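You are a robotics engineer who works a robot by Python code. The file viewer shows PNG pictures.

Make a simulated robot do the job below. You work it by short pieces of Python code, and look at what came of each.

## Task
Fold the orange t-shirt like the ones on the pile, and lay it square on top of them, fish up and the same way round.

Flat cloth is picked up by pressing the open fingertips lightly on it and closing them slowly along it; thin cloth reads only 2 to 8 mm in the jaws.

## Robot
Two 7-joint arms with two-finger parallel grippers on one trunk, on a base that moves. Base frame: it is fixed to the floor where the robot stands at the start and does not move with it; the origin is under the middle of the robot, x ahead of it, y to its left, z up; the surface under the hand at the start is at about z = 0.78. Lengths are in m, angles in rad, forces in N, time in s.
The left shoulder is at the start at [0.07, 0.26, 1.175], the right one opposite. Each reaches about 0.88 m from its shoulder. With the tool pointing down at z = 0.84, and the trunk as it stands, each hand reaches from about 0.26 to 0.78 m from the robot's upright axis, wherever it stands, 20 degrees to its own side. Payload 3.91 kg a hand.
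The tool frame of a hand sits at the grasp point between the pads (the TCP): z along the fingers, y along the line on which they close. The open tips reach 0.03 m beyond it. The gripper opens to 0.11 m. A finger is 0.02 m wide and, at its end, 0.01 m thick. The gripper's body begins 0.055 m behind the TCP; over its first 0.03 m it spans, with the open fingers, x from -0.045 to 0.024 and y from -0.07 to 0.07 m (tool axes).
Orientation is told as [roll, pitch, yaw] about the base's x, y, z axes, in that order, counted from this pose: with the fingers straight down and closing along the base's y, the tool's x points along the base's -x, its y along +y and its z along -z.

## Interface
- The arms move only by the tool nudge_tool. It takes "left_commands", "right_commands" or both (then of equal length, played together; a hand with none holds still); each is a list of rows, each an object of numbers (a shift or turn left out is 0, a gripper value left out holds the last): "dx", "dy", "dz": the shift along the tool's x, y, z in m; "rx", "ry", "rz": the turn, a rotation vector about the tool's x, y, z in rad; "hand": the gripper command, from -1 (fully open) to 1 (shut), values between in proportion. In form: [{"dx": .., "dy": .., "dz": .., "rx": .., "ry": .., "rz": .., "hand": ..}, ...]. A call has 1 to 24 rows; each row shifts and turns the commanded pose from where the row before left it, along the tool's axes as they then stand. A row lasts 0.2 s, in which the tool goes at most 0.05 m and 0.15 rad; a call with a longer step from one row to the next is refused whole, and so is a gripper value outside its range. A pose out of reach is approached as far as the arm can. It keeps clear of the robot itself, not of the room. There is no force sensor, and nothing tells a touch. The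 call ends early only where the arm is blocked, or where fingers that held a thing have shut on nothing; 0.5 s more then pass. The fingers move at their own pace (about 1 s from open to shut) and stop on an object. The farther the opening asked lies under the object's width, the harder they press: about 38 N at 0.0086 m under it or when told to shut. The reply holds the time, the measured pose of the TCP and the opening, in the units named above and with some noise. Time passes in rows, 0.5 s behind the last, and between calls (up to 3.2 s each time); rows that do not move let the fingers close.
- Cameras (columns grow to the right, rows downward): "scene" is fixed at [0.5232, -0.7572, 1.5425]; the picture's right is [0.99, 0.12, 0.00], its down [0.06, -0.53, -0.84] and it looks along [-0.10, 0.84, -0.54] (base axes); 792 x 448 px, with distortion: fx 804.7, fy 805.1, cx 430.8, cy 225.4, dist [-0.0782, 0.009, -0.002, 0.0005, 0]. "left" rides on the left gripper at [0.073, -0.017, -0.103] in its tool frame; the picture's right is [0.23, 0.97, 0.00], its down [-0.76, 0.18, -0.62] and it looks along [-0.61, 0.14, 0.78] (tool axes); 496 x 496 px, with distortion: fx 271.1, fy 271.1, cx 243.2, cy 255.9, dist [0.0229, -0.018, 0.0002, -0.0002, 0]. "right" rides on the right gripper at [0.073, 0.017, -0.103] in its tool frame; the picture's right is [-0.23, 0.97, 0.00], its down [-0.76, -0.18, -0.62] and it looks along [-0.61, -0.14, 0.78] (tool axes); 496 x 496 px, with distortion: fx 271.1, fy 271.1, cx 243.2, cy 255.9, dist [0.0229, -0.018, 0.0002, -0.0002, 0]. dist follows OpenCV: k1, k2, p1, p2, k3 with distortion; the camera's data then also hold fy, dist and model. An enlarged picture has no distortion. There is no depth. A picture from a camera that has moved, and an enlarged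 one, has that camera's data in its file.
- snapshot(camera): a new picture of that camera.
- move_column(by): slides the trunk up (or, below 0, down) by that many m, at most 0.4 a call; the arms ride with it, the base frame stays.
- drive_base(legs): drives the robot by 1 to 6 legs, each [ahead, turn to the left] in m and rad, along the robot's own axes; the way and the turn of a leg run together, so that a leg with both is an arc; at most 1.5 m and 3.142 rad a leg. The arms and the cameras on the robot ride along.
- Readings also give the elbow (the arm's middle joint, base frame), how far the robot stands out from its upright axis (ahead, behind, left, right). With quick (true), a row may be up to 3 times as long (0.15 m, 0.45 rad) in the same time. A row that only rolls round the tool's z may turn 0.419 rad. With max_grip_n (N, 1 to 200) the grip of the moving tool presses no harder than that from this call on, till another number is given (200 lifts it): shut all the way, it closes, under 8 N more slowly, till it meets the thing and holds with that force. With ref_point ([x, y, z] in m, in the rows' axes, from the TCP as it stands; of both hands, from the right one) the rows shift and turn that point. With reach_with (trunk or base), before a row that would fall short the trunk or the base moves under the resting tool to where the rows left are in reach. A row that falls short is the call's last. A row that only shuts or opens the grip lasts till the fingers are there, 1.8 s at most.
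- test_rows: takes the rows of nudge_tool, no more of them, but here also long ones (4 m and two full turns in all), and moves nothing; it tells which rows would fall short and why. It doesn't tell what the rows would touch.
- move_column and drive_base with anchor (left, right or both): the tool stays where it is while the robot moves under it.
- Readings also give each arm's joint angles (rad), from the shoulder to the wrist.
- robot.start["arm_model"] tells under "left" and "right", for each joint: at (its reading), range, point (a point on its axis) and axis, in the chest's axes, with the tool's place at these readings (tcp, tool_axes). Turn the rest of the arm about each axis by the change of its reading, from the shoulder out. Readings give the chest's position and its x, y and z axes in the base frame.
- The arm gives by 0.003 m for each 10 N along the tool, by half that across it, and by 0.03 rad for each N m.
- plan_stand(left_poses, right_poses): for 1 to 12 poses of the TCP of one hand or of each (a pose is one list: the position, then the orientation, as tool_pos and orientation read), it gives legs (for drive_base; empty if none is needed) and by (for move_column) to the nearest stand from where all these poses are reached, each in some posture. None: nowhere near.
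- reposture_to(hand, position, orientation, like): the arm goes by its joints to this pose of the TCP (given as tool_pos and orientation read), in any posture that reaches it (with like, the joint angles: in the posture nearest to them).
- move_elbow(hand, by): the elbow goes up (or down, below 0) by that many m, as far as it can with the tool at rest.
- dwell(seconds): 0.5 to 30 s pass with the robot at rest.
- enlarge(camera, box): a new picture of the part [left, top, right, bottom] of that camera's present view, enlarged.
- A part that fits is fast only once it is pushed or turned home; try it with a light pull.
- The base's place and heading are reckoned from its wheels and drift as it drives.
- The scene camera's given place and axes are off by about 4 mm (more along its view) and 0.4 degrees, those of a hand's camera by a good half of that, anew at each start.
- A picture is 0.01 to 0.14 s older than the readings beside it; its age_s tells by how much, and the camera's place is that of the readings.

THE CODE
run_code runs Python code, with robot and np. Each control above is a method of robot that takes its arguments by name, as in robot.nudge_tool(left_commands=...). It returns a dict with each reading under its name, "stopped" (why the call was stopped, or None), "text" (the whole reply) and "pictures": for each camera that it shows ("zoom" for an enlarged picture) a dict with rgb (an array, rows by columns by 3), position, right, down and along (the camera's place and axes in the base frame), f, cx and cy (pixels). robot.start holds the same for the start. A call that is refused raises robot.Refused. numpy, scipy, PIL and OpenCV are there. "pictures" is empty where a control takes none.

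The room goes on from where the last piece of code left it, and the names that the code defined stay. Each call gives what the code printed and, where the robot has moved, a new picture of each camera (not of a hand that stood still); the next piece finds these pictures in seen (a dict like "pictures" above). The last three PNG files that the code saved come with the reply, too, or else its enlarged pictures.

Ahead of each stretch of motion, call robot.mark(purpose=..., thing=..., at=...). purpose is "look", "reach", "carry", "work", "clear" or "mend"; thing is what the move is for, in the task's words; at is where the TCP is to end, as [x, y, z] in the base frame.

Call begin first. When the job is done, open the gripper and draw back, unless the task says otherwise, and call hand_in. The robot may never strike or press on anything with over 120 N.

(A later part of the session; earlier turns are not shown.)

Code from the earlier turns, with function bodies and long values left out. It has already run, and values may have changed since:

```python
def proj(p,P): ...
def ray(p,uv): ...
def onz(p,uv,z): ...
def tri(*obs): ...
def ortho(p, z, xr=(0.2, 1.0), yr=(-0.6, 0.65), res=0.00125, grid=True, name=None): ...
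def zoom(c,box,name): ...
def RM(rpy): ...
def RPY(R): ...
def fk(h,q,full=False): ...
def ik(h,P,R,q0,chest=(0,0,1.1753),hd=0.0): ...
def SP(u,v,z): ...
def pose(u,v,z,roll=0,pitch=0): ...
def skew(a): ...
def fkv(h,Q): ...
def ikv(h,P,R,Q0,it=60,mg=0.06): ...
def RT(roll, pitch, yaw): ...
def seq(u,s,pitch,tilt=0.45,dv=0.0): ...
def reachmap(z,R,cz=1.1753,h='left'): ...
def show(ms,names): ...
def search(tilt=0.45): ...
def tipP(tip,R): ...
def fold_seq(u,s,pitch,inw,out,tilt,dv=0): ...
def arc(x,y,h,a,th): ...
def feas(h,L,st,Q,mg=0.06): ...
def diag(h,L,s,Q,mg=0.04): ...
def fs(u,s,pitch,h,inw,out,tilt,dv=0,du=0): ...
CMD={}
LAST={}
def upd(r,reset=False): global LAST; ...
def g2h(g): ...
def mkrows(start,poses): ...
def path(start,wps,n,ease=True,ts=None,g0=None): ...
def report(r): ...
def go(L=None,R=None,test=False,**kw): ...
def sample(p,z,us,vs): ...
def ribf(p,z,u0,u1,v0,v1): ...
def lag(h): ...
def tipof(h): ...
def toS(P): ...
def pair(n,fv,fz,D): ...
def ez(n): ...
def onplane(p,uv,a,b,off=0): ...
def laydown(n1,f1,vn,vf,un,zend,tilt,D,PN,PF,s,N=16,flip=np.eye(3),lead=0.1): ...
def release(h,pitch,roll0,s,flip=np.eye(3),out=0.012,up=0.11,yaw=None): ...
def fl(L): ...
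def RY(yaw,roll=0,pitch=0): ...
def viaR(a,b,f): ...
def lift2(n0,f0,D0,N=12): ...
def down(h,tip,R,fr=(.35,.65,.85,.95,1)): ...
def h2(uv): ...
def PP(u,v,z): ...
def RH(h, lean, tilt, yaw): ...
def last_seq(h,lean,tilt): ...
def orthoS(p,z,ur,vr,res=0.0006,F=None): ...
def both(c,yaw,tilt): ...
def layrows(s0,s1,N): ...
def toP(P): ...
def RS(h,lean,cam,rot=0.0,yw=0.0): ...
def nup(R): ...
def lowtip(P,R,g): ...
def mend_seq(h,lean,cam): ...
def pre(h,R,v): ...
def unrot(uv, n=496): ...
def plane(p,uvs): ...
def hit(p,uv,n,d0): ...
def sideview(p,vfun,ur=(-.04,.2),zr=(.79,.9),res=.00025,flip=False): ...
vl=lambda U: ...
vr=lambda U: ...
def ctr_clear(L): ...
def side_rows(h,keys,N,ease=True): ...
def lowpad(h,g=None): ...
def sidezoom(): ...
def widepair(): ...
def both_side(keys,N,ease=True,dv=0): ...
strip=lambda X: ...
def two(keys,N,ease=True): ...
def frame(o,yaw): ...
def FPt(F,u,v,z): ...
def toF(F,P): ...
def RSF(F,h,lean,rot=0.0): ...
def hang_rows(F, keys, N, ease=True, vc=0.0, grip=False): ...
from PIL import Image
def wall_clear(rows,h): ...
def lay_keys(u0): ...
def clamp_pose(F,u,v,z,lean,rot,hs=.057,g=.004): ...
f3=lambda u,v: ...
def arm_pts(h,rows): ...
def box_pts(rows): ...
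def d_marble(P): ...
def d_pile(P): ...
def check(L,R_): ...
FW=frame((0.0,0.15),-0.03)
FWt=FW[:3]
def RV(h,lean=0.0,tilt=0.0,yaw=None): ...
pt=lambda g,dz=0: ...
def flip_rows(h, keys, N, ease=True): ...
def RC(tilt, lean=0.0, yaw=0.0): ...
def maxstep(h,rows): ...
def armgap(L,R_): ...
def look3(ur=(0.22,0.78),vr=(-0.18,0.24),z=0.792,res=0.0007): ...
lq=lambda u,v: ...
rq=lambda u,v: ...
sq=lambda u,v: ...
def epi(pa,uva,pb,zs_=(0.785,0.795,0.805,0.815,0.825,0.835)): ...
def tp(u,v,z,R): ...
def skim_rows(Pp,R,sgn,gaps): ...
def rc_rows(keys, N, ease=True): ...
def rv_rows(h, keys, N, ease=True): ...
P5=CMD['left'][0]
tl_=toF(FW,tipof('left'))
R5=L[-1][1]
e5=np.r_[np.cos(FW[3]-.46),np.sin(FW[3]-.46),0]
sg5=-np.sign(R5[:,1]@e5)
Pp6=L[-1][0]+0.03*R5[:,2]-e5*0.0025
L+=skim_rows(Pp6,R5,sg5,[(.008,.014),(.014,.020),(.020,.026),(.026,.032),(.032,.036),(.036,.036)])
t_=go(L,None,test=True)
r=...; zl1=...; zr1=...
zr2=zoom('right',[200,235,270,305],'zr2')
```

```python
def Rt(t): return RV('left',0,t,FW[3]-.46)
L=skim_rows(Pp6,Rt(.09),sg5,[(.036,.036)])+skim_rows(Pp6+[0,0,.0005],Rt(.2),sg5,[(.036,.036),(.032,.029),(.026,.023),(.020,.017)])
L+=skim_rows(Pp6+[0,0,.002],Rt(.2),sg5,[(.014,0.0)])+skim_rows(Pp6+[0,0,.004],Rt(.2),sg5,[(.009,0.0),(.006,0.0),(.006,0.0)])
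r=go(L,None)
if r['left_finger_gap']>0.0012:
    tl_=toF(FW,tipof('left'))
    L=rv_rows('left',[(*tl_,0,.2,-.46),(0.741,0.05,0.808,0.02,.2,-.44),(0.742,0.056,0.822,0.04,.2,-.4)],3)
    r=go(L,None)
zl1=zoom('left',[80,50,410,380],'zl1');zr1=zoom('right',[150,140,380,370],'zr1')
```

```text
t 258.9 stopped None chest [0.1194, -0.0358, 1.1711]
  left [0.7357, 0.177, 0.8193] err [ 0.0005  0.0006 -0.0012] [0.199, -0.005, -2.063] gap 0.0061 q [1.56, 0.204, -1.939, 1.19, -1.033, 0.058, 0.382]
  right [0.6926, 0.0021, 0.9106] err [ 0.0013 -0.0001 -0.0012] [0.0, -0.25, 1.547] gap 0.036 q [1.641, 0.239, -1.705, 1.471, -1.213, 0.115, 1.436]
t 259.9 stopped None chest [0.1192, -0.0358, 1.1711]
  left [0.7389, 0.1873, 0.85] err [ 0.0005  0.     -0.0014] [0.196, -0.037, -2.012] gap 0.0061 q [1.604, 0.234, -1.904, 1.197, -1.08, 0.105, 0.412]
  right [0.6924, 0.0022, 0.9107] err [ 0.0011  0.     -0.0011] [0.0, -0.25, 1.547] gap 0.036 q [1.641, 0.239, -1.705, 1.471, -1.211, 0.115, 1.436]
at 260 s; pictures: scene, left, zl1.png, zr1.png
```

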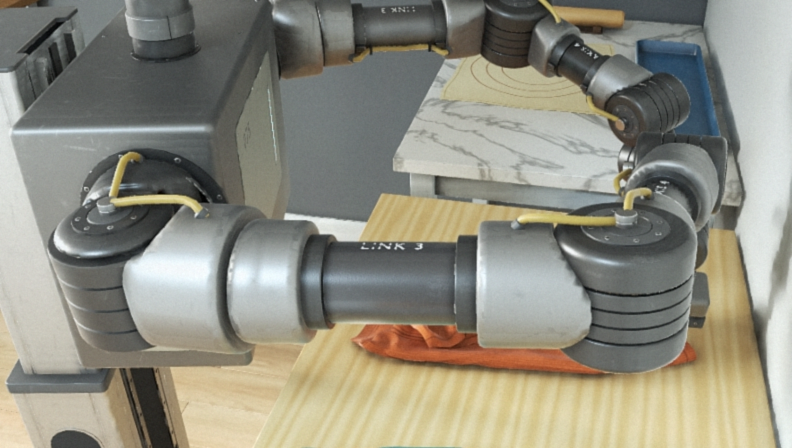

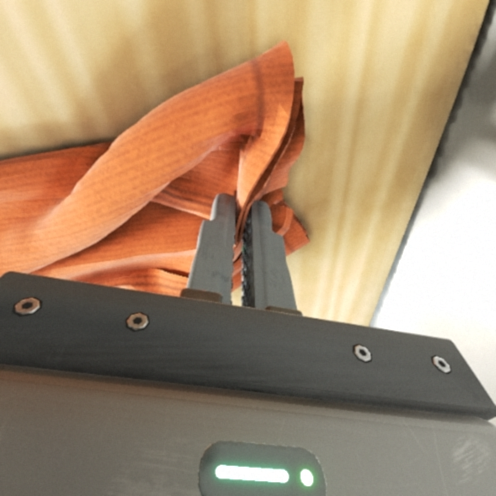

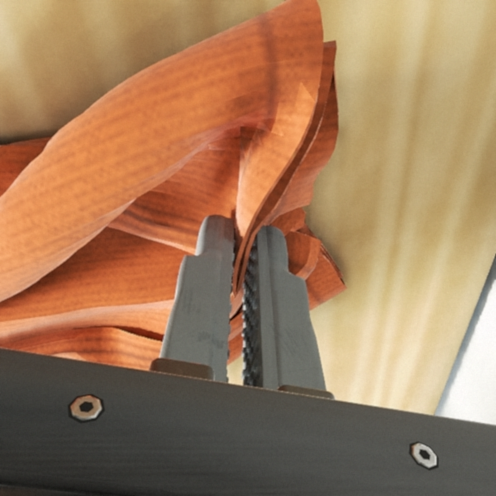

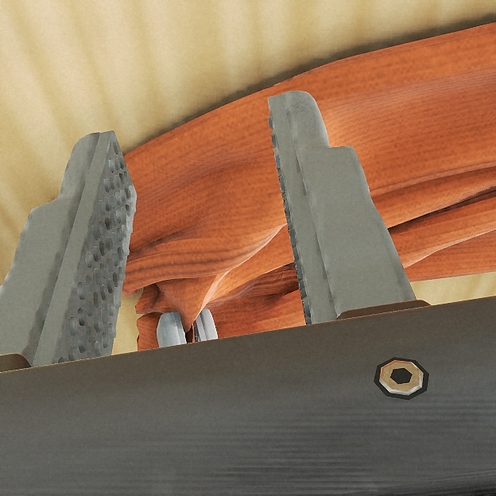

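```python
tl_=toF(FW,tipof('left'))
L=rv_rows('left',[(*tl_,0.04,.2,-.4),(0.741,0.052,0.803,0.02,.1,-.43),(0.740,0.050,0.787,0,.0,-.46)],4)
R5=L[-1][1];Pp6=L[-1][0]+0.03*R5[:,2]-e5*0.003
L+=skim_rows(Pp6,R5,sg5,[(.009,.015),(.015,.021),(.021,.027),(.027,.033),(.033,.037),(.037,.037)])
k0=toF(FW,L[-1][0]+.03*R5[:,2])
L+=rv_rows('left',[(*k0,0,0,-.46),(k0[0]-.003,k0[1],0.815,0.02,.05,-.44),(0.73,0.10,0.875,0.15,.15,-.15)],7)
print(maxstep('left',L))
t_=go(L,None,test=True)
if 'every row' in t_['text']:
    r=go(L,None)
    P36=look3(ur=(0.50,0.84),vr=(-0.12,0.18),z=0.790,res=0.0005)
```

```text
(np.float64(0.021), np.float64(0.079))
every row is in reach
t 263.8 stopped None chest [0.1191, -0.0354, 1.1711]
  left [0.7301, 0.2347, 0.9029] err [ 0.001   0.0014 -0.0014] [0.148, -0.15, -1.775] gap 0.0371 q [1.648, 0.36, -1.778, 1.216, -1.222, 0.187, 0.543]
  right [0.6924, 0.0024, 0.9107] err [ 0.0011  0.0002 -0.0011] [0.0, -0.25, 1.547] gap 0.036 q [1.641, 0.239, -1.705, 1.471, -1.211, 0.115, 1.436]
at 264 s; pictures: scene, left, z2.png
```

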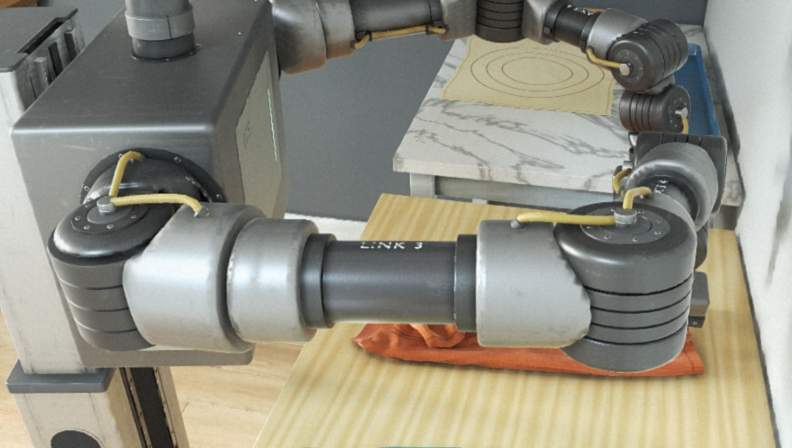

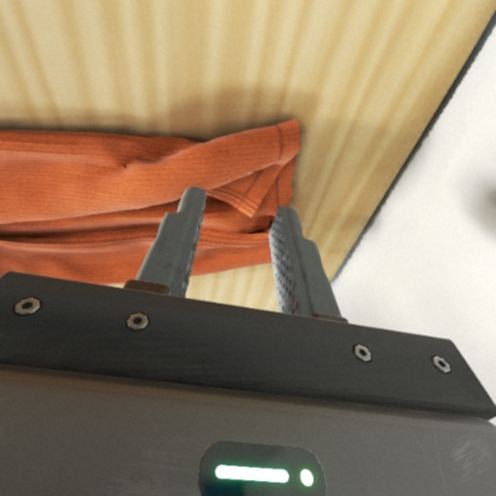

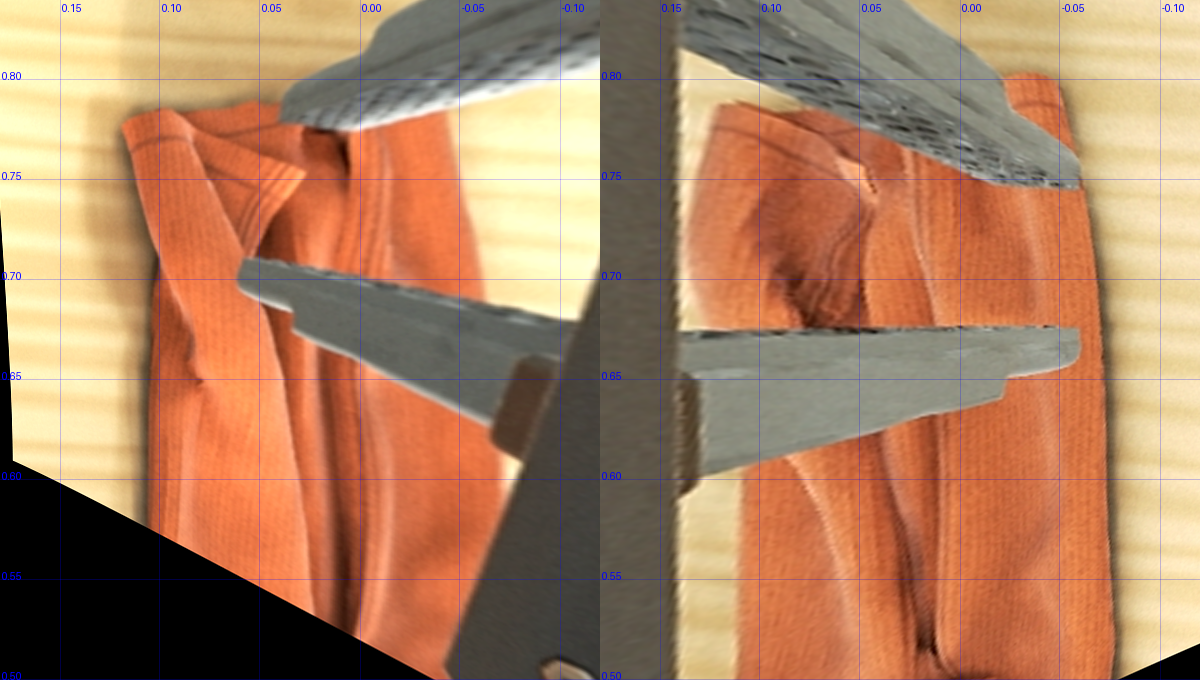

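```python
zl1=zoom('left',[100,90,330,320],'zl1');zr1=zoom('right',[150,140,370,360],'zr1')
Image.fromarray(np.hstack([zl1['rgb'],zr1['rgb']])).resize((1488,744),Image.BICUBIC).save('z2.png')
Image.fromarray(P36['right']['rgb']).resize((992,992),Image.BICUBIC).save('z3.png')
```

```text
at 264 s; pictures: zr1.png, z2.png, z3.png
```

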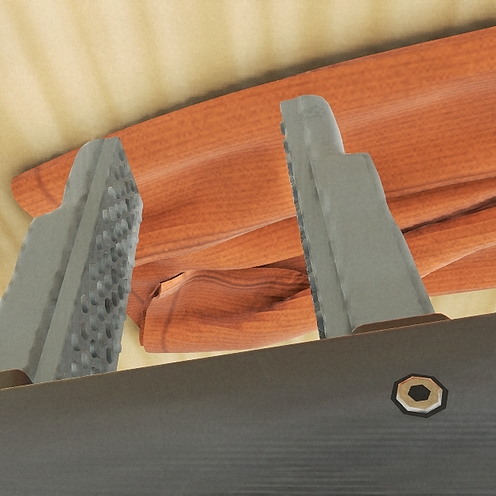

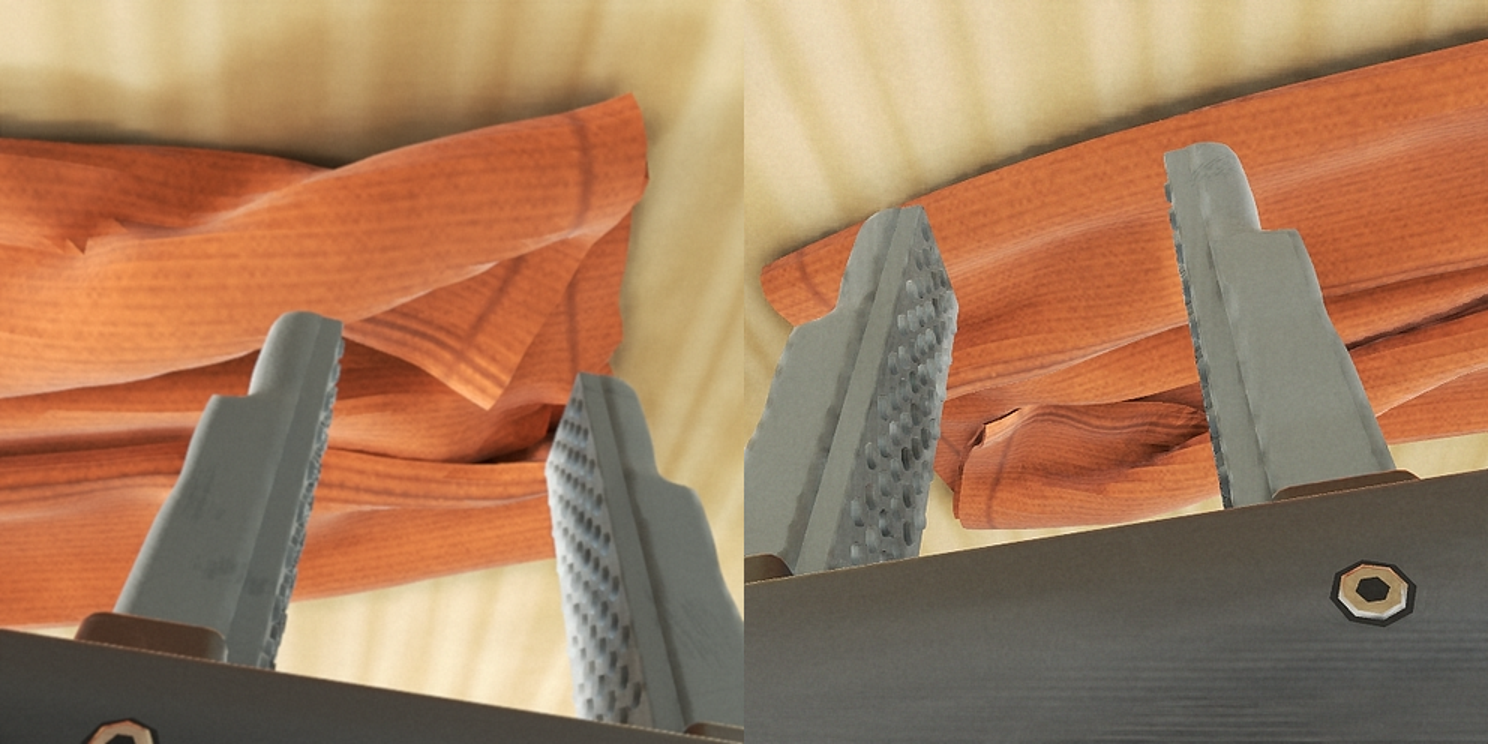

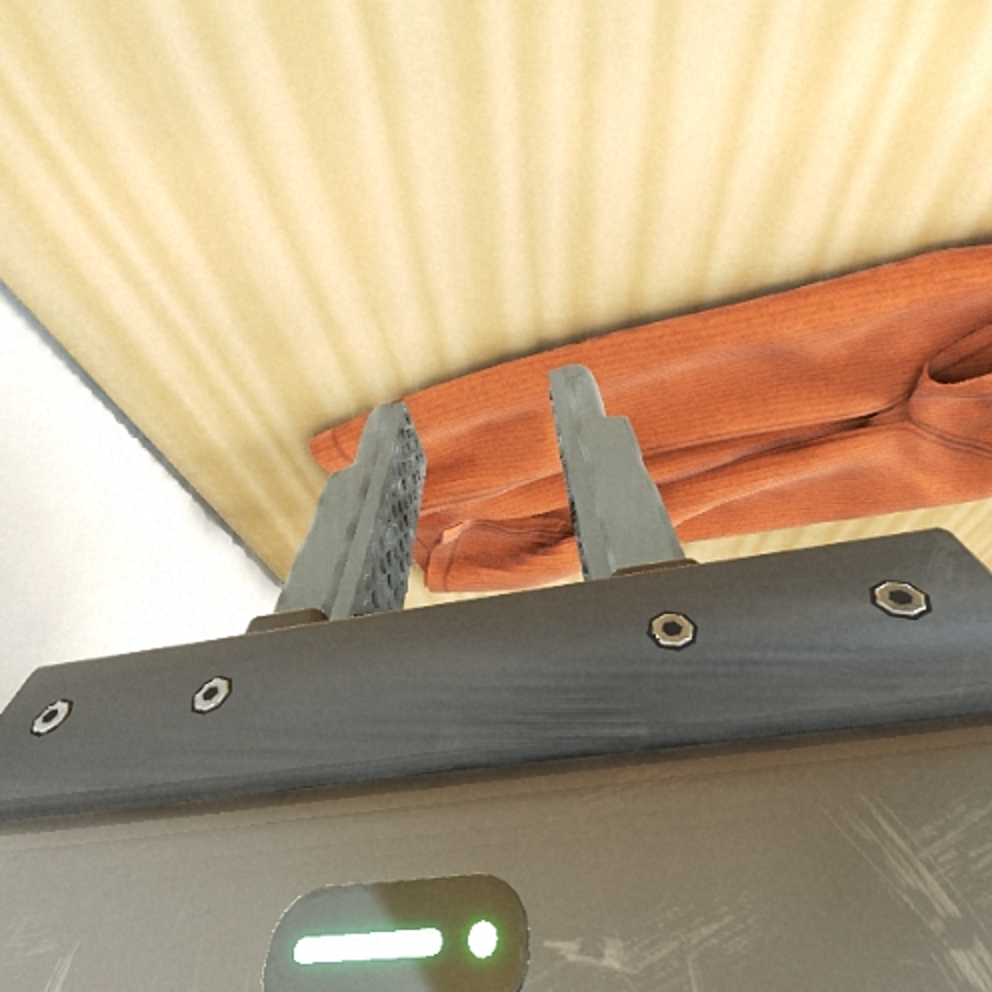

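```python
G7=0.036;eu3=np.r_[FW[1],0]
def pad_pose(h,u,v,z,lean,tilt,g,yaw=0.0):
    """pose with the near finger's pad tip at (u,v,z)"""
    R=RV(h,lean,tilt,FW[3]+yaw);sg=np.sign(R[:,1]@eu3)
    return (tipP(FPt(FW,u,v,z)+sg*R[:,1]*g/2,R),R)
A7={'left':(0.756,0.098),'right':(0.771,-0.040)};B7={'left':(0.716,0.104),'right':(0.718,-0.064)}
rows={}
for h,sg in (('left',1),('right',-1)):
    t1=pad_pose(h,*A7[h],0.789,0.14,0.25,G7)
    rows[h]=path(CMD[h],[(t1[0]+[0,0,0.035],t1[1],G7),(t1[0],t1[1],G7)],9,g0=G7)
dr={}
for h in rows:
    a,b=np.array(A7[h]),np.array(B7[h])
    dr[h]=[pad_pose(h,*(a+t*(b-a)),0.789-0.0015*t,0.14-0.04*t,0.25-0.13*t,G7) for t in ez(7)]
    dr[h]+=[pad_pose(h,*b,0.7865,0.1,0.02,G7),pad_pose(h,*b,0.7862,0.1,-0.06,G7)]
print(armgap(rows['left']+dr['left'],rows['right']+dr['right']));check(rows['left']+dr['left'],rows['right']+dr['right'])
t_=go(rows['left']+dr['left'],rows['right']+dr['right'],test=True)
if 'every row' in t_['text']:
    robot.mark(purpose='mend',thing='orange t-shirt hem',at=[float(x) for x in (dr['left'][-1][0]+dr['right'][-1][0])/2])
    r=go(rows['left'],rows['right']);print(lag('left'),lag('right'))
```

```text
{'arm': np.float64(0.08), 'box': np.float64(0.071), 'camL': np.float64(0.18), 'camR': np.float64(0.183), 'boxarm': np.float64(0.082)}
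left: ik 0.0000 marble arm 0.186 box 0.207 | pile arm 0.368 box 0.332 | table arm 0.102 box 0.072 | wall 0.066
right: ik 0.0000 marble arm 0.364 box 0.353 | pile arm 0.220 box 0.188 | table arm 0.102 box 0.072 | wall 0.039
every row is in reach
t 266.1 stopped None chest [0.1192, -0.0357, 1.1712]
  left [0.7698, 0.2301, 0.8216] err [ 0.001   0.0009 -0.0006] [0.248, -0.134, -1.635] gap 0.0371 q [1.491, 0.29, -1.792, 1.038, -1.04, 0.038, 0.574]
  right [0.7807, 0.0829, 0.8209] err [ 0.0013  0.0005 -0.0013] [-0.248, -0.134, 1.576] gap 0.036 q [1.508, -0.176, -1.944, 0.747, -1.047, 0.049, 1.166]
-0.0006362486337916362 -0.0013362486337916701
at 266 s; pictures: scene, right, left
```

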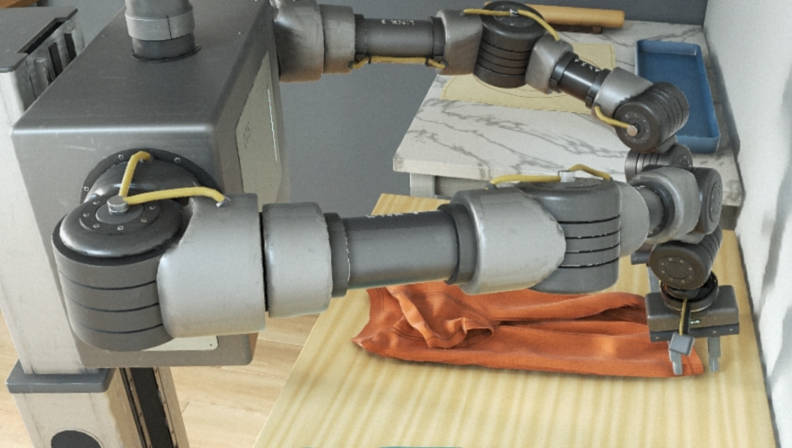

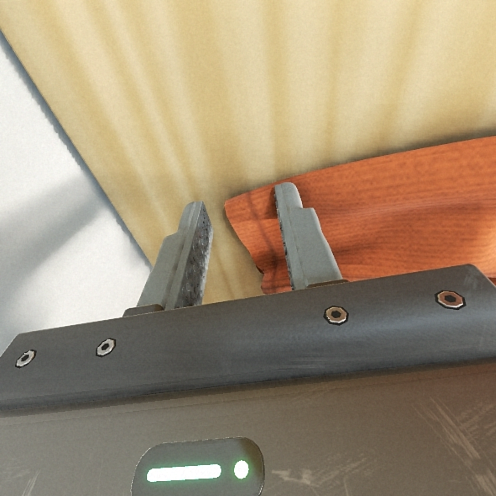

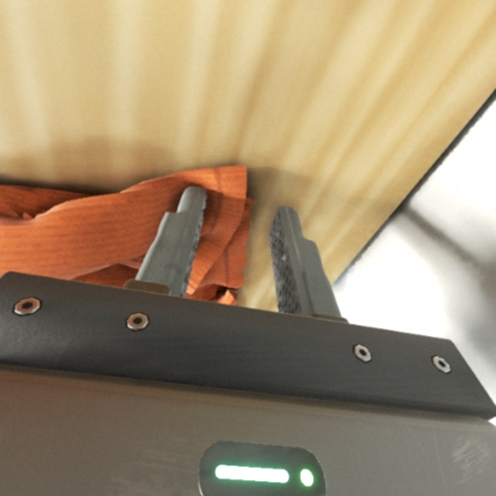

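```python
dr={}
for h,z0,ln0 in (('left',0.788,.14),('right',0.786,.08)):
    a,b=np.array(A7[h]),np.array(B7[h])
    dr[h]=[pad_pose(h,*a,z0,ln0,0.22,G7)]+[pad_pose(h,*(a+t*(b-a)),z0-0.001*t,ln0+(0.08-ln0)*t,0.22-0.1*t,G7) for t in ez(7)]
t_=go(dr['left'],dr['right'],test=True)
if 'every row' in t_['text']:
    r=go(dr['left'],dr['right']);print(lag('left'),lag('right'))
    pz=zoom('scene',[320,250,720,410],'z1');P37=look3(ur=(0.56,0.80),vr=(-0.12,0.16),z=0.790,res=0.00045)
```

```text
every row is in reach
t 268.2 stopped None chest [0.1194, -0.0361, 1.1747]
  left [0.7338, 0.2353, 0.818] err [ 0.0006  0.0009 -0.0008] [0.117, -0.08, -1.611] gap 0.0371 q [1.51, 0.281, -1.834, 1.086, -1.152, 0.072, 0.644]
  right [0.7307, 0.0621, 0.8167] err [ 0.0007  0.0004 -0.0001] [-0.122, -0.077, 1.548] gap 0.0356 q [1.503, -0.112, -1.868, 0.932, -1.185, 0.023, 1.258]
-0.0008438199987339523 -0.00014381999873391837
at 268 s; pictures: scene, right, left, z1.png, z2.png
```

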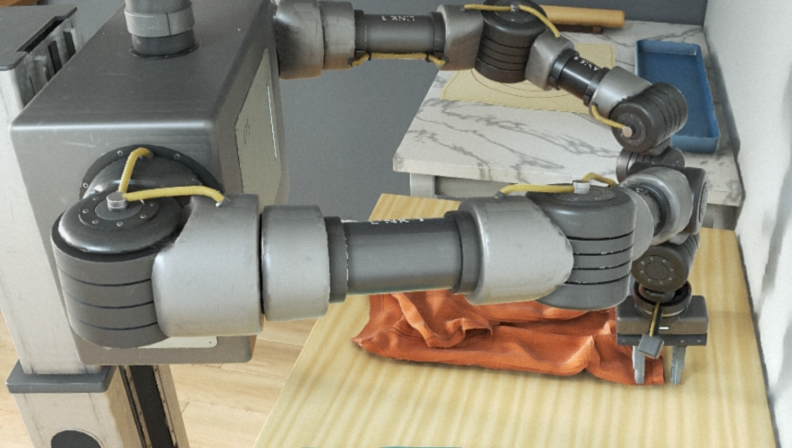

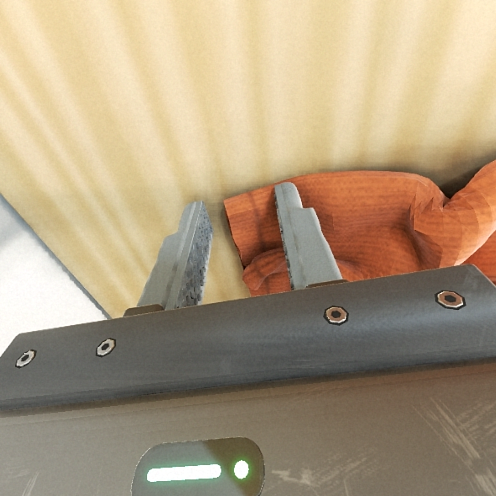

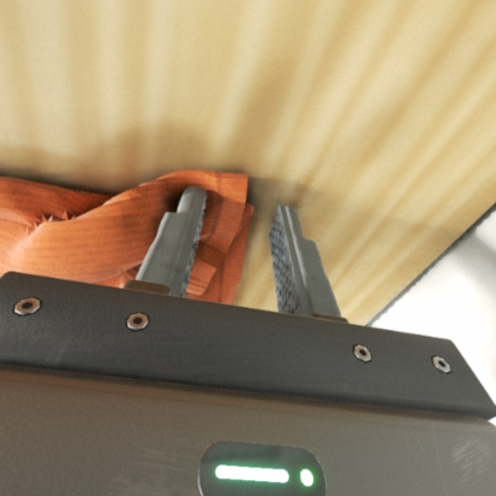

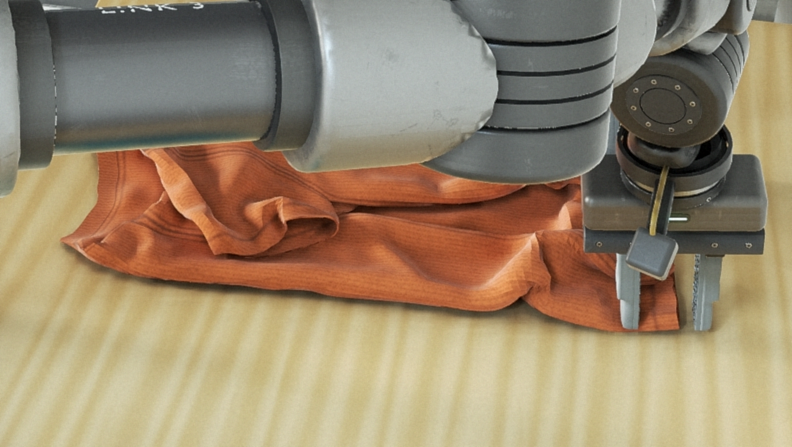

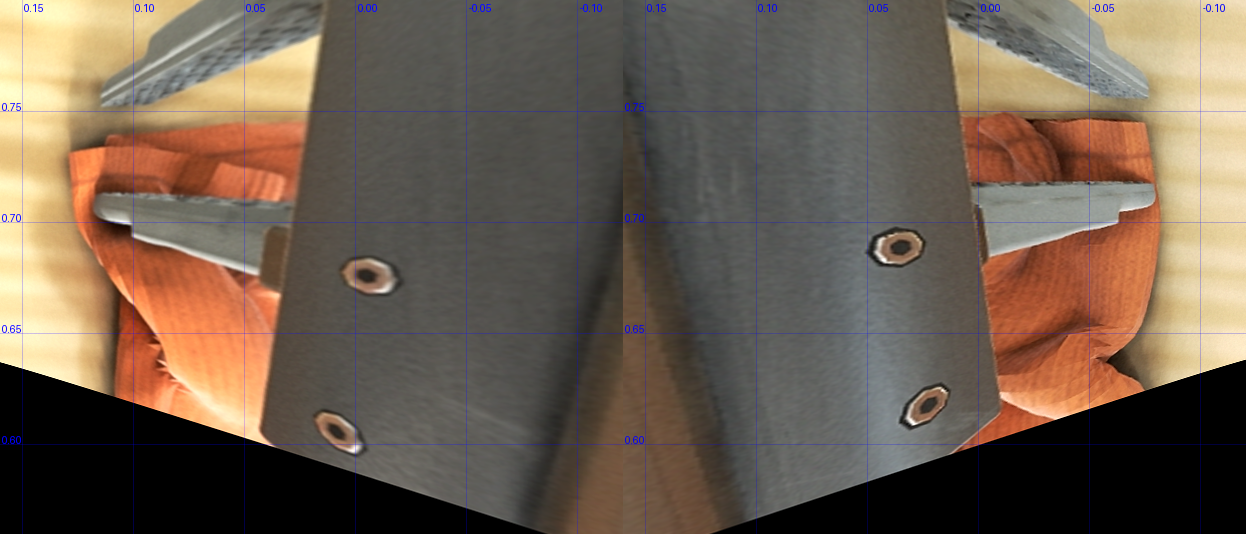

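```python
cl={}
for h,z0 in (('left',0.7865),('right',0.7855)):
    b=B7[h];cl[h]=[pad_pose(h,*b,z0,0.07,0.02,G7),pad_pose(h,*b,z0,0.06,-0.06,G7)]
    for g,gc,tl in ((.036,.035,-.07),(.032,.029,-.08),(.026,.023,-.09),(.020,.017,-.09),(.014,0.0,-.08),(.010,0.0,-.07),(.008,0.0,-.06),(.008,0.0,-.06)):
        cl[h].append(pad_pose(h,*b,z0,0.06,tl,g)+(gc,))
check(cl['left'],cl['right'])
t_=go(cl['left'],cl['right'],test=True)
if 'every row' in t_['text']:
    r=go(cl['left'],cl['right']);print(lag('left'),lag('right'))
    a=robot.enlarge(camera='left',box=[120,100,370,350])['pictures']['zoom'];b=robot.enlarge(camera='right',box=[120,100,370,350])['pictures']['zoom']
    Image.fromarray(np.hstack([a['rgb'],b['rgb']])).save('z2.png')
```

```text
left: ik 0.0000 marble arm 0.192 box 0.211 | pile arm 0.368 box 0.331 | table arm 0.102 box 0.080 | wall 0.071
right: ik 0.0000 marble arm 0.376 box 0.367 | pile arm 0.231 box 0.196 | table arm 0.101 box 0.079 | wall 0.059
every row is in reach
t 270.5 stopped None chest [0.1192, -0.0362, 1.1738]
  left [0.7252, 0.2345, 0.8152] err [ 0.0006  0.0004 -0.001 ] [-0.065, -0.059, -1.595] gap 0.0032 q [1.529, 0.124, -1.977, 0.812, -1.262, 0.332, 0.548]
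  right [0.7228, 0.0627, 0.8143] err [ 0.0013  0.0002 -0.0009] [0.061, -0.063, 1.536] gap 0.004 q [1.524, -0.223, -2.054, 0.689, -1.183, 0.407, 1.185]
-0.0009522735118900894 -0.0008522735118901004
at 271 s; pictures: scene, right, left, z2.png
```

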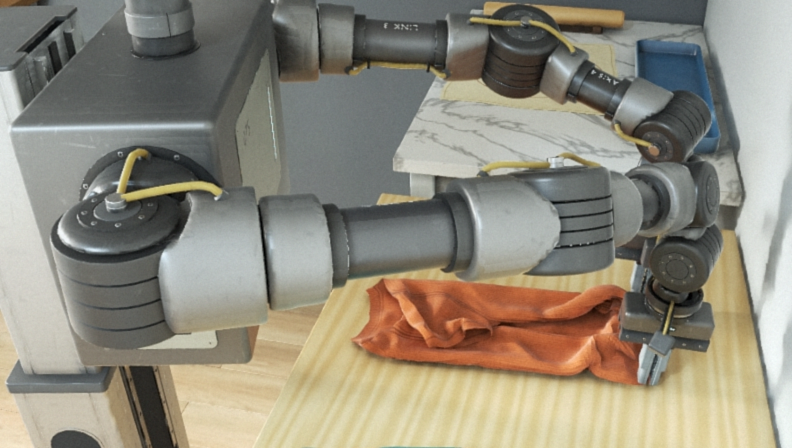

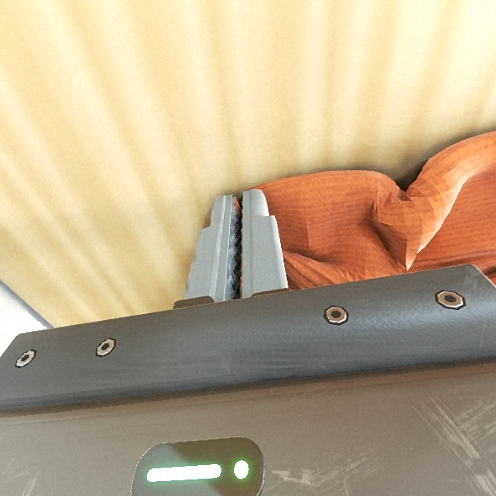

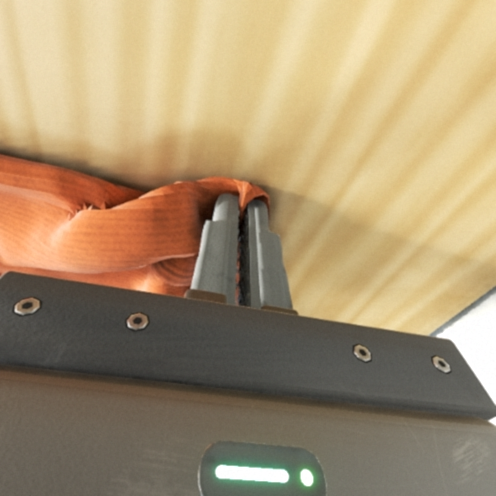

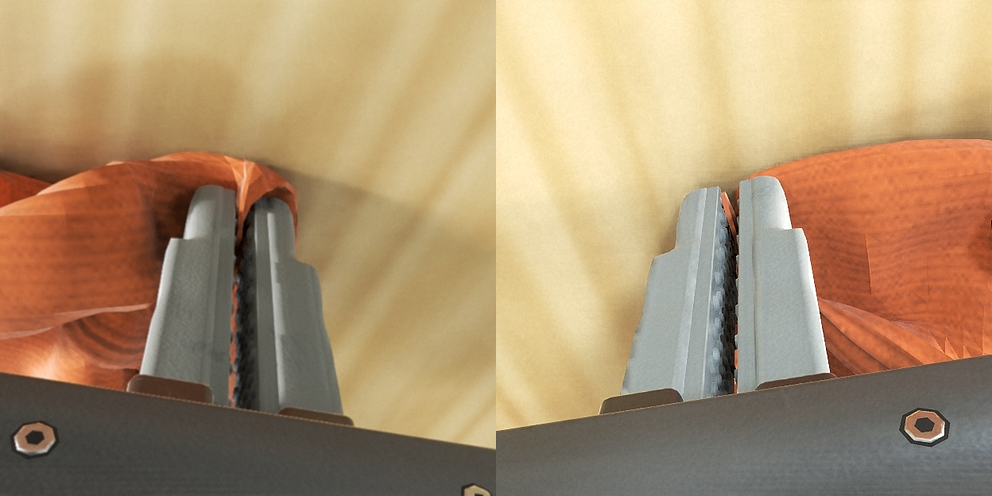

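```python
b=B7['left'];z0=0.7858
L=[pad_pose('left',*b,z0+dz,0.04,tl,g)+(gc,) for g,gc,tl,dz in ((.010,.018,0.0,.0005),(.020,.028,0.03,.0005),(.030,.034,0.0,.0005),(.034,.034,-.07,0),(.034,.034,-.14,0),(.034,.034,-.15,0),(.031,.028,-.16,0),(.025,.022,-.17,0),(.019,.016,-.17,0),(.013,0.0,-.16,0),(.009,0.0,-.13,0),(.008,0.0,-.1,0),(.008,0.0,-.08,0))]
t_=go(L,None,test=True)
if 'every row' in t_['text']:
    r=go(L,None);print(lag('left'))
    zl1=zoom('left',[140,110,350,320],'zl1')
```

```text
every row is in reach
t 273.8 stopped None chest [0.1189, -0.036, 1.1735]
  left [0.7252, 0.2345, 0.8146] err [-0.      0.001  -0.0008] [-0.08, -0.037, -1.597] gap 0.0036 q [1.557, 0.089, -2.093, 0.81, -1.215, 0.417, 0.593]
  right [0.7224, 0.0623, 0.8147] err [ 0.0009 -0.0002 -0.0005] [0.061, -0.063, 1.536] gap 0.004 q [1.525, -0.222, -2.051, 0.695, -1.183, 0.405, 1.187]
-0.0007604723618460651
at 274 s; pictures: scene, zl1.png
```

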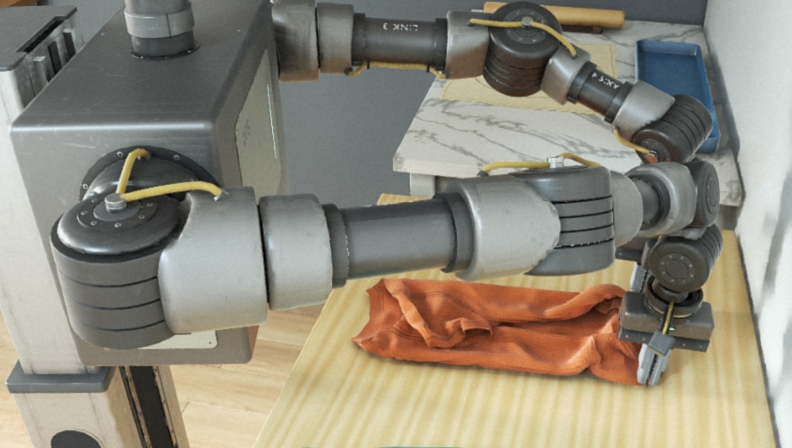

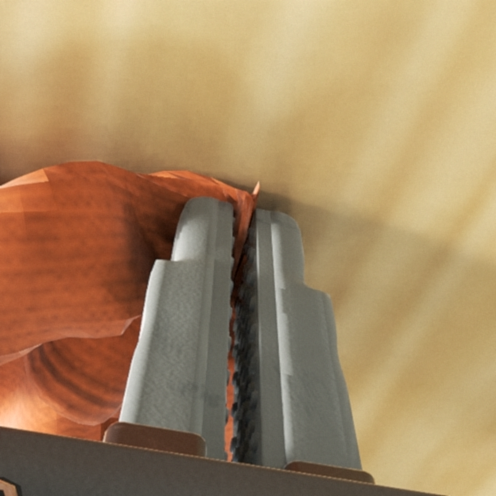

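```python
pz=zoom('scene',[330,260,660,400],'z1')
Image.fromarray(orthoS(pz,0.79,(0.26,0.78),(-0.13,0.19),0.0006,FWt)).save('z2.png')
for bk in (0.08,0.10,0.12,0.14):
    bx,by,bh=arc(0.119,-0.036,0.157,-bk,0);st=np.array([[bx,by,bh,1.175]])
    for h,v in (('left',0.10),('right',-0.06)):
        out=[]
        for ln in (0.1,0.25):
            Ls=[tp(0.47,v,0.97,RV(h,ln,0.15)),tp(0.36,v,0.82,RV(h,ln,0.2)),tp(0.345,v,0.785,RV(h,ln,0.3)),tp(0.42,v,0.95,RV(h,ln,0.0))]
            Q=np.array(LAST[h+'_joint angles']);o=[]
            for w in Ls:
                ok,Qs=feas(h,[w],st,Q,mg=.03);Q=Qs[0][0];o.append((bool(ok[0]),round(Q[1],2),round(Q[3],2)))
            out.append(o)
        print(bk,h,str(out).replace('np.float64',''))
```

```text
0.08 left [[(True, (0.69), (2.16)), (True, (0.55), (2.48)), (False, (0.59), (2.48)), (True, (0.55), (2.25))], [(True, (0.8), (2.14)), (True, (0.95), (2.46)), (True, (1.01), (2.48)), (True, (0.81), (2.21))]]
0.08 right [[(True, (-0.09), (1.81)), (True, (-0.33), (1.99)), (False, (-0.37), (1.96)), (True, (-0.09), (1.86))], [(True, (0.02), (1.93)), (True, (-0.23), (2.1)), (True, (-0.37), (2.08)), (True, (0.01), (1.99))]]
0.1 left [[(True, (0.67), (2.08)), (True, (0.78), (2.44)), (True, (0.8), (2.47)), (True, (0.69), (2.15))], [(True, (0.77), (2.05)), (True, (0.94), (2.39)), (True, (1.0), (2.42)), (True, (0.79), (2.12))]]
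0.1 right [[(True, (-0.08), (1.74)), (True, (-0.29), (1.94)), (False, (-0.37), (1.92)), (True, (-0.08), (1.79))], [(True, (0.02), (1.86)), (True, (-0.18), (2.05)), (True, (-0.31), (2.04)), (True, (0.02), (1.92))]]
0.12 left [[(True, (0.66), (1.99)), (True, (0.78), (2.36)), (True, (0.81), (2.4)), (True, (0.67), (2.06))], [(True, (0.75), (1.96)), (True, (0.93), (2.32)), (True, (0.99), (2.36)), (True, (0.77), (2.04))]]
0.12 right [[(True, (-0.08), (1.66)), (True, (-0.26), (1.89)), (True, (-0.36), (1.88)), (True, (-0.08), (1.72))], [(True, (0.03), (1.78)), (True, (-0.15), (2.0)), (True, (-0.25), (1.99)), (True, (0.03), (1.84))]]
0.14 left [[(True, (0.63), (1.89)), (True, (0.78), (2.29)), (True, (0.82), (2.34)), (True, (0.65), (1.97))], [(True, (0.72), (1.87)), (True, (0.91), (2.25)), (True, (0.97), (2.29)), (True, (0.74), (1.94))]]
0.14 right [[(True, (-0.08), (1.57)), (True, (-0.23), (1.83)), (True, (-0.32), (1.83)), (True, (-0.08), (1.64))], [(True, (0.03), (1.7)), (True, (-0.11), (1.94)), (True, (-0.2), (1.94)), (True, (0.03), (1.76))]]
at 274 s; pictures: z1.png, z2.png
```

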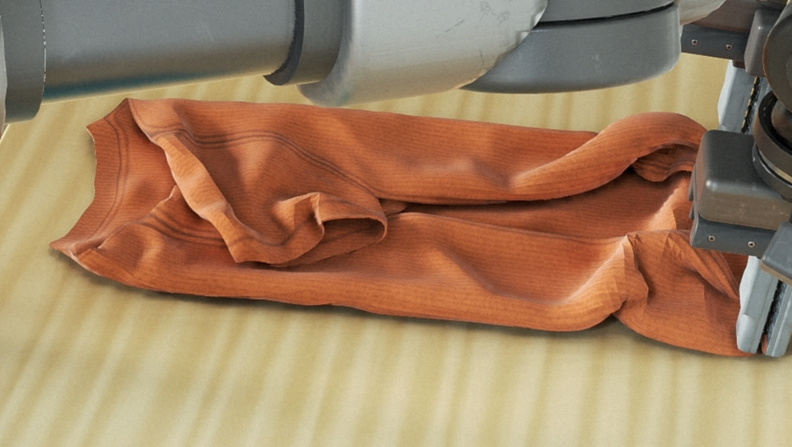

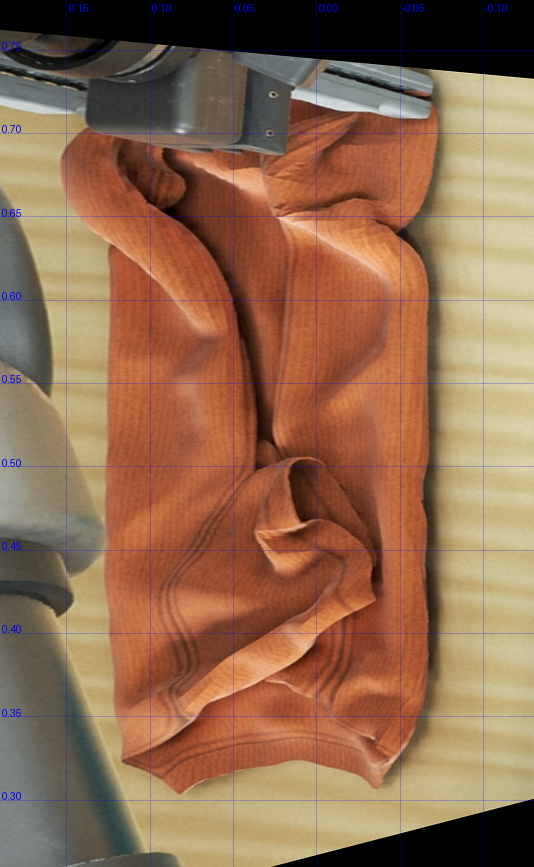

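```python
rows={}
for h,v in (('left',0.105),('right',-0.066)):
    t0_=toF(FW,tipof(h));ln0,tl0=(0.04,-.08) if h=='left' else (0.06,-.06)
    rows[h]=rv_rows(h,[(*t0_,ln0,tl0,0),(0.727,v,0.825,.08,0.0,0),(0.71,v,0.90,.12,0.05,0),(0.655,v,0.962,.15,0.1,0),(0.59,v,0.99,.18,0.15,0)],12)
check(rows['left'],rows['right'])
t_=go(rows['left'],rows['right'],test=True)
if 'every row' in t_['text']:
    robot.mark(purpose='work',thing='orange t-shirt hem',at=[float(x) for x in FPt(FW,0.355,0.02,0.845)])
    r=go(rows['left'],rows['right'])
    pz=zoom('scene',[330,170,660,400],'z1')
```

```text
left: ik 0.0000 marble arm 0.196 box 0.212 | pile arm 0.371 box 0.333 | table arm 0.114 box 0.094 | wall 0.083
right: ik 0.0000 marble arm 0.380 box 0.372 | pile arm 0.234 box 0.199 | table arm 0.114 box 0.095 | wall 0.073
every row is in reach
t 276.8 stopped None chest [0.1195, -0.0358, 1.1734]
  left [0.5895, 0.2443, 1.0181] err [ 0.0009  0.0015 -0.0011] [0.15, -0.18, -1.625] gap 0.0032 q [1.993, 0.654, -1.838, 1.991, -1.199, 0.239, 1.182]
  right [0.585, 0.0617, 1.0184] err [ 0.0018  0.0006 -0.0008] [-0.15, -0.176, 1.567] gap 0.0036 q [1.988, 0.047, -1.751, 1.838, -1.199, 0.15, 2.0]
at 277 s; pictures: scene, right, left, z1.png
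```

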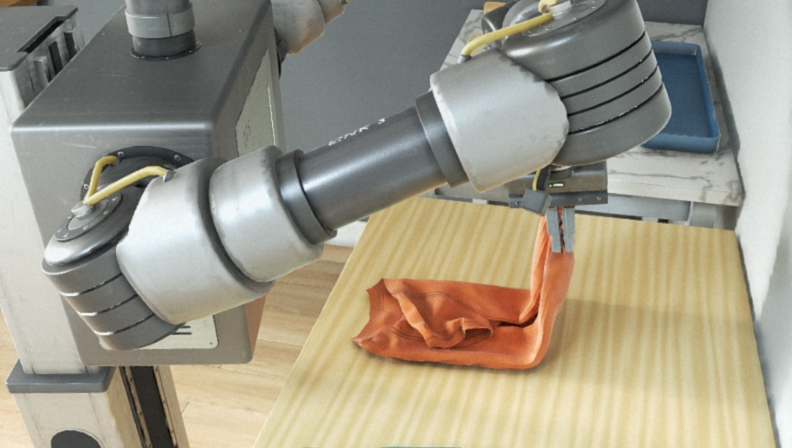

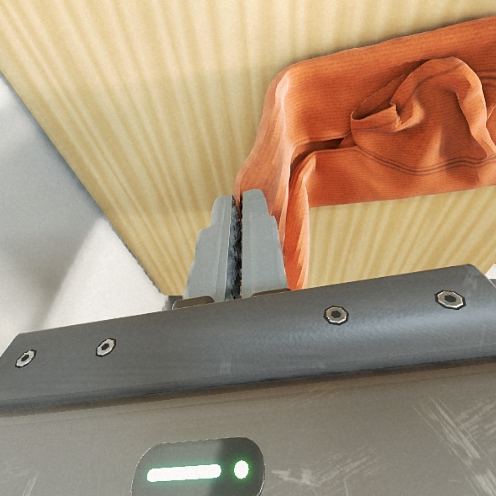

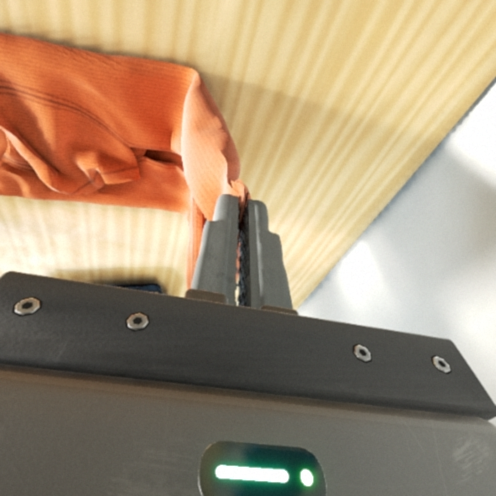

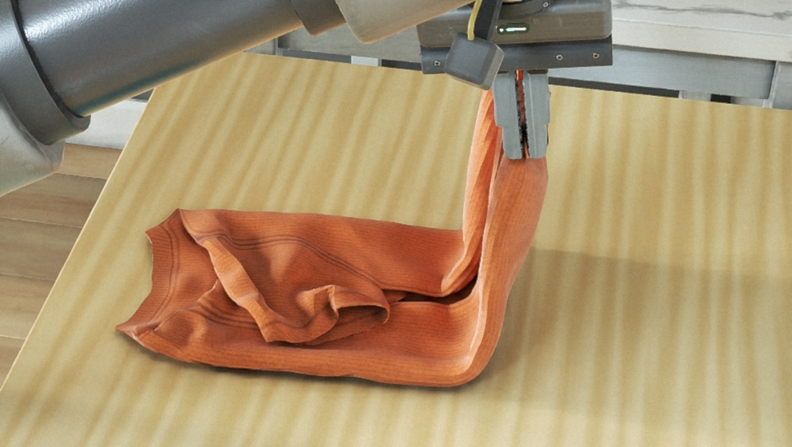

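```python
r=robot.drive_base(legs=[[-0.12,0.0]]);upd(r,True);report(r);print(r['robot x, y, heading'])
rows={}
for h,v in (('left',0.103),('right',-0.068)):
    t0_=toF(FW,tipof(h));print(t0_)
    rows[h]=rv_rows(h,[(*t0_,.18,.15,0),(0.42,(v+t0_[1])/2+.004,0.945,.18,0.2,0),(0.378,v,0.885,.18,0.25,0),(0.36,v,0.835,.18,0.28,0)],8)
check(rows['left'],rows['right'])
t_=go(rows['left'],rows['right'],test=True)
if 'every row' in t_['text']:
    r=go(rows['left'],rows['right'])
    pz=zoom('scene',[320,250,580,400],'z1');P38=look3(ur=(0.26,0.60),vr=(-0.13,0.17),z=0.795,res=0.0005)
```

```text
t 278.6 stopped None chest [-0.0006, -0.0547, 1.1734]
  left [0.4695, 0.2248, 1.0184] err [0. 0. 0.] [0.154, -0.178, -1.627] gap 0.0032 q [1.993, 0.654, -1.838, 1.993, -1.197, 0.236, 1.182]
  right [0.465, 0.0418, 1.0191] err [0. 0. 0.] [-0.152, -0.178, 1.567] gap 0.0036 q [1.986, 0.049, -1.749, 1.84, -1.199, 0.15, 2.0]
[0.0022, -0.0547, 0.152]
[0.47150773 0.08348148 0.98922343]
[ 0.47243961 -0.08883559  0.98991443]
left: ik 0.0000 marble arm 0.212 box 0.233 | pile arm 0.374 box 0.351 | table arm 0.145 box 0.110 | wall 0.369
right: ik 0.0000 marble arm 0.430 box 0.414 | pile arm 0.184 box 0.180 | table arm 0.145 box 0.110 | wall 0.355
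every row is in reach
t 280.9 stopped None chest [0.001, -0.0547, 1.1738]
  left [0.3563, 0.2475, 0.8629] err [ 0.0014 -0.0003 -0.0005] [0.279, -0.171, -1.648] gap 0.0032 q [1.639, 0.869, -1.953, 2.414, -1.051, -0.426, 1.216]
  right [0.3505, 0.0657, 0.8631] err [ 0.001  -0.0004 -0.0003] [-0.281, -0.176, 1.592] gap 0.0036 q [1.738, -0.284, -1.946, 2.046, -1.227, -0.358, 2.468]
at 281 s; pictures: scene, right, left, z1.png, z2.png
```

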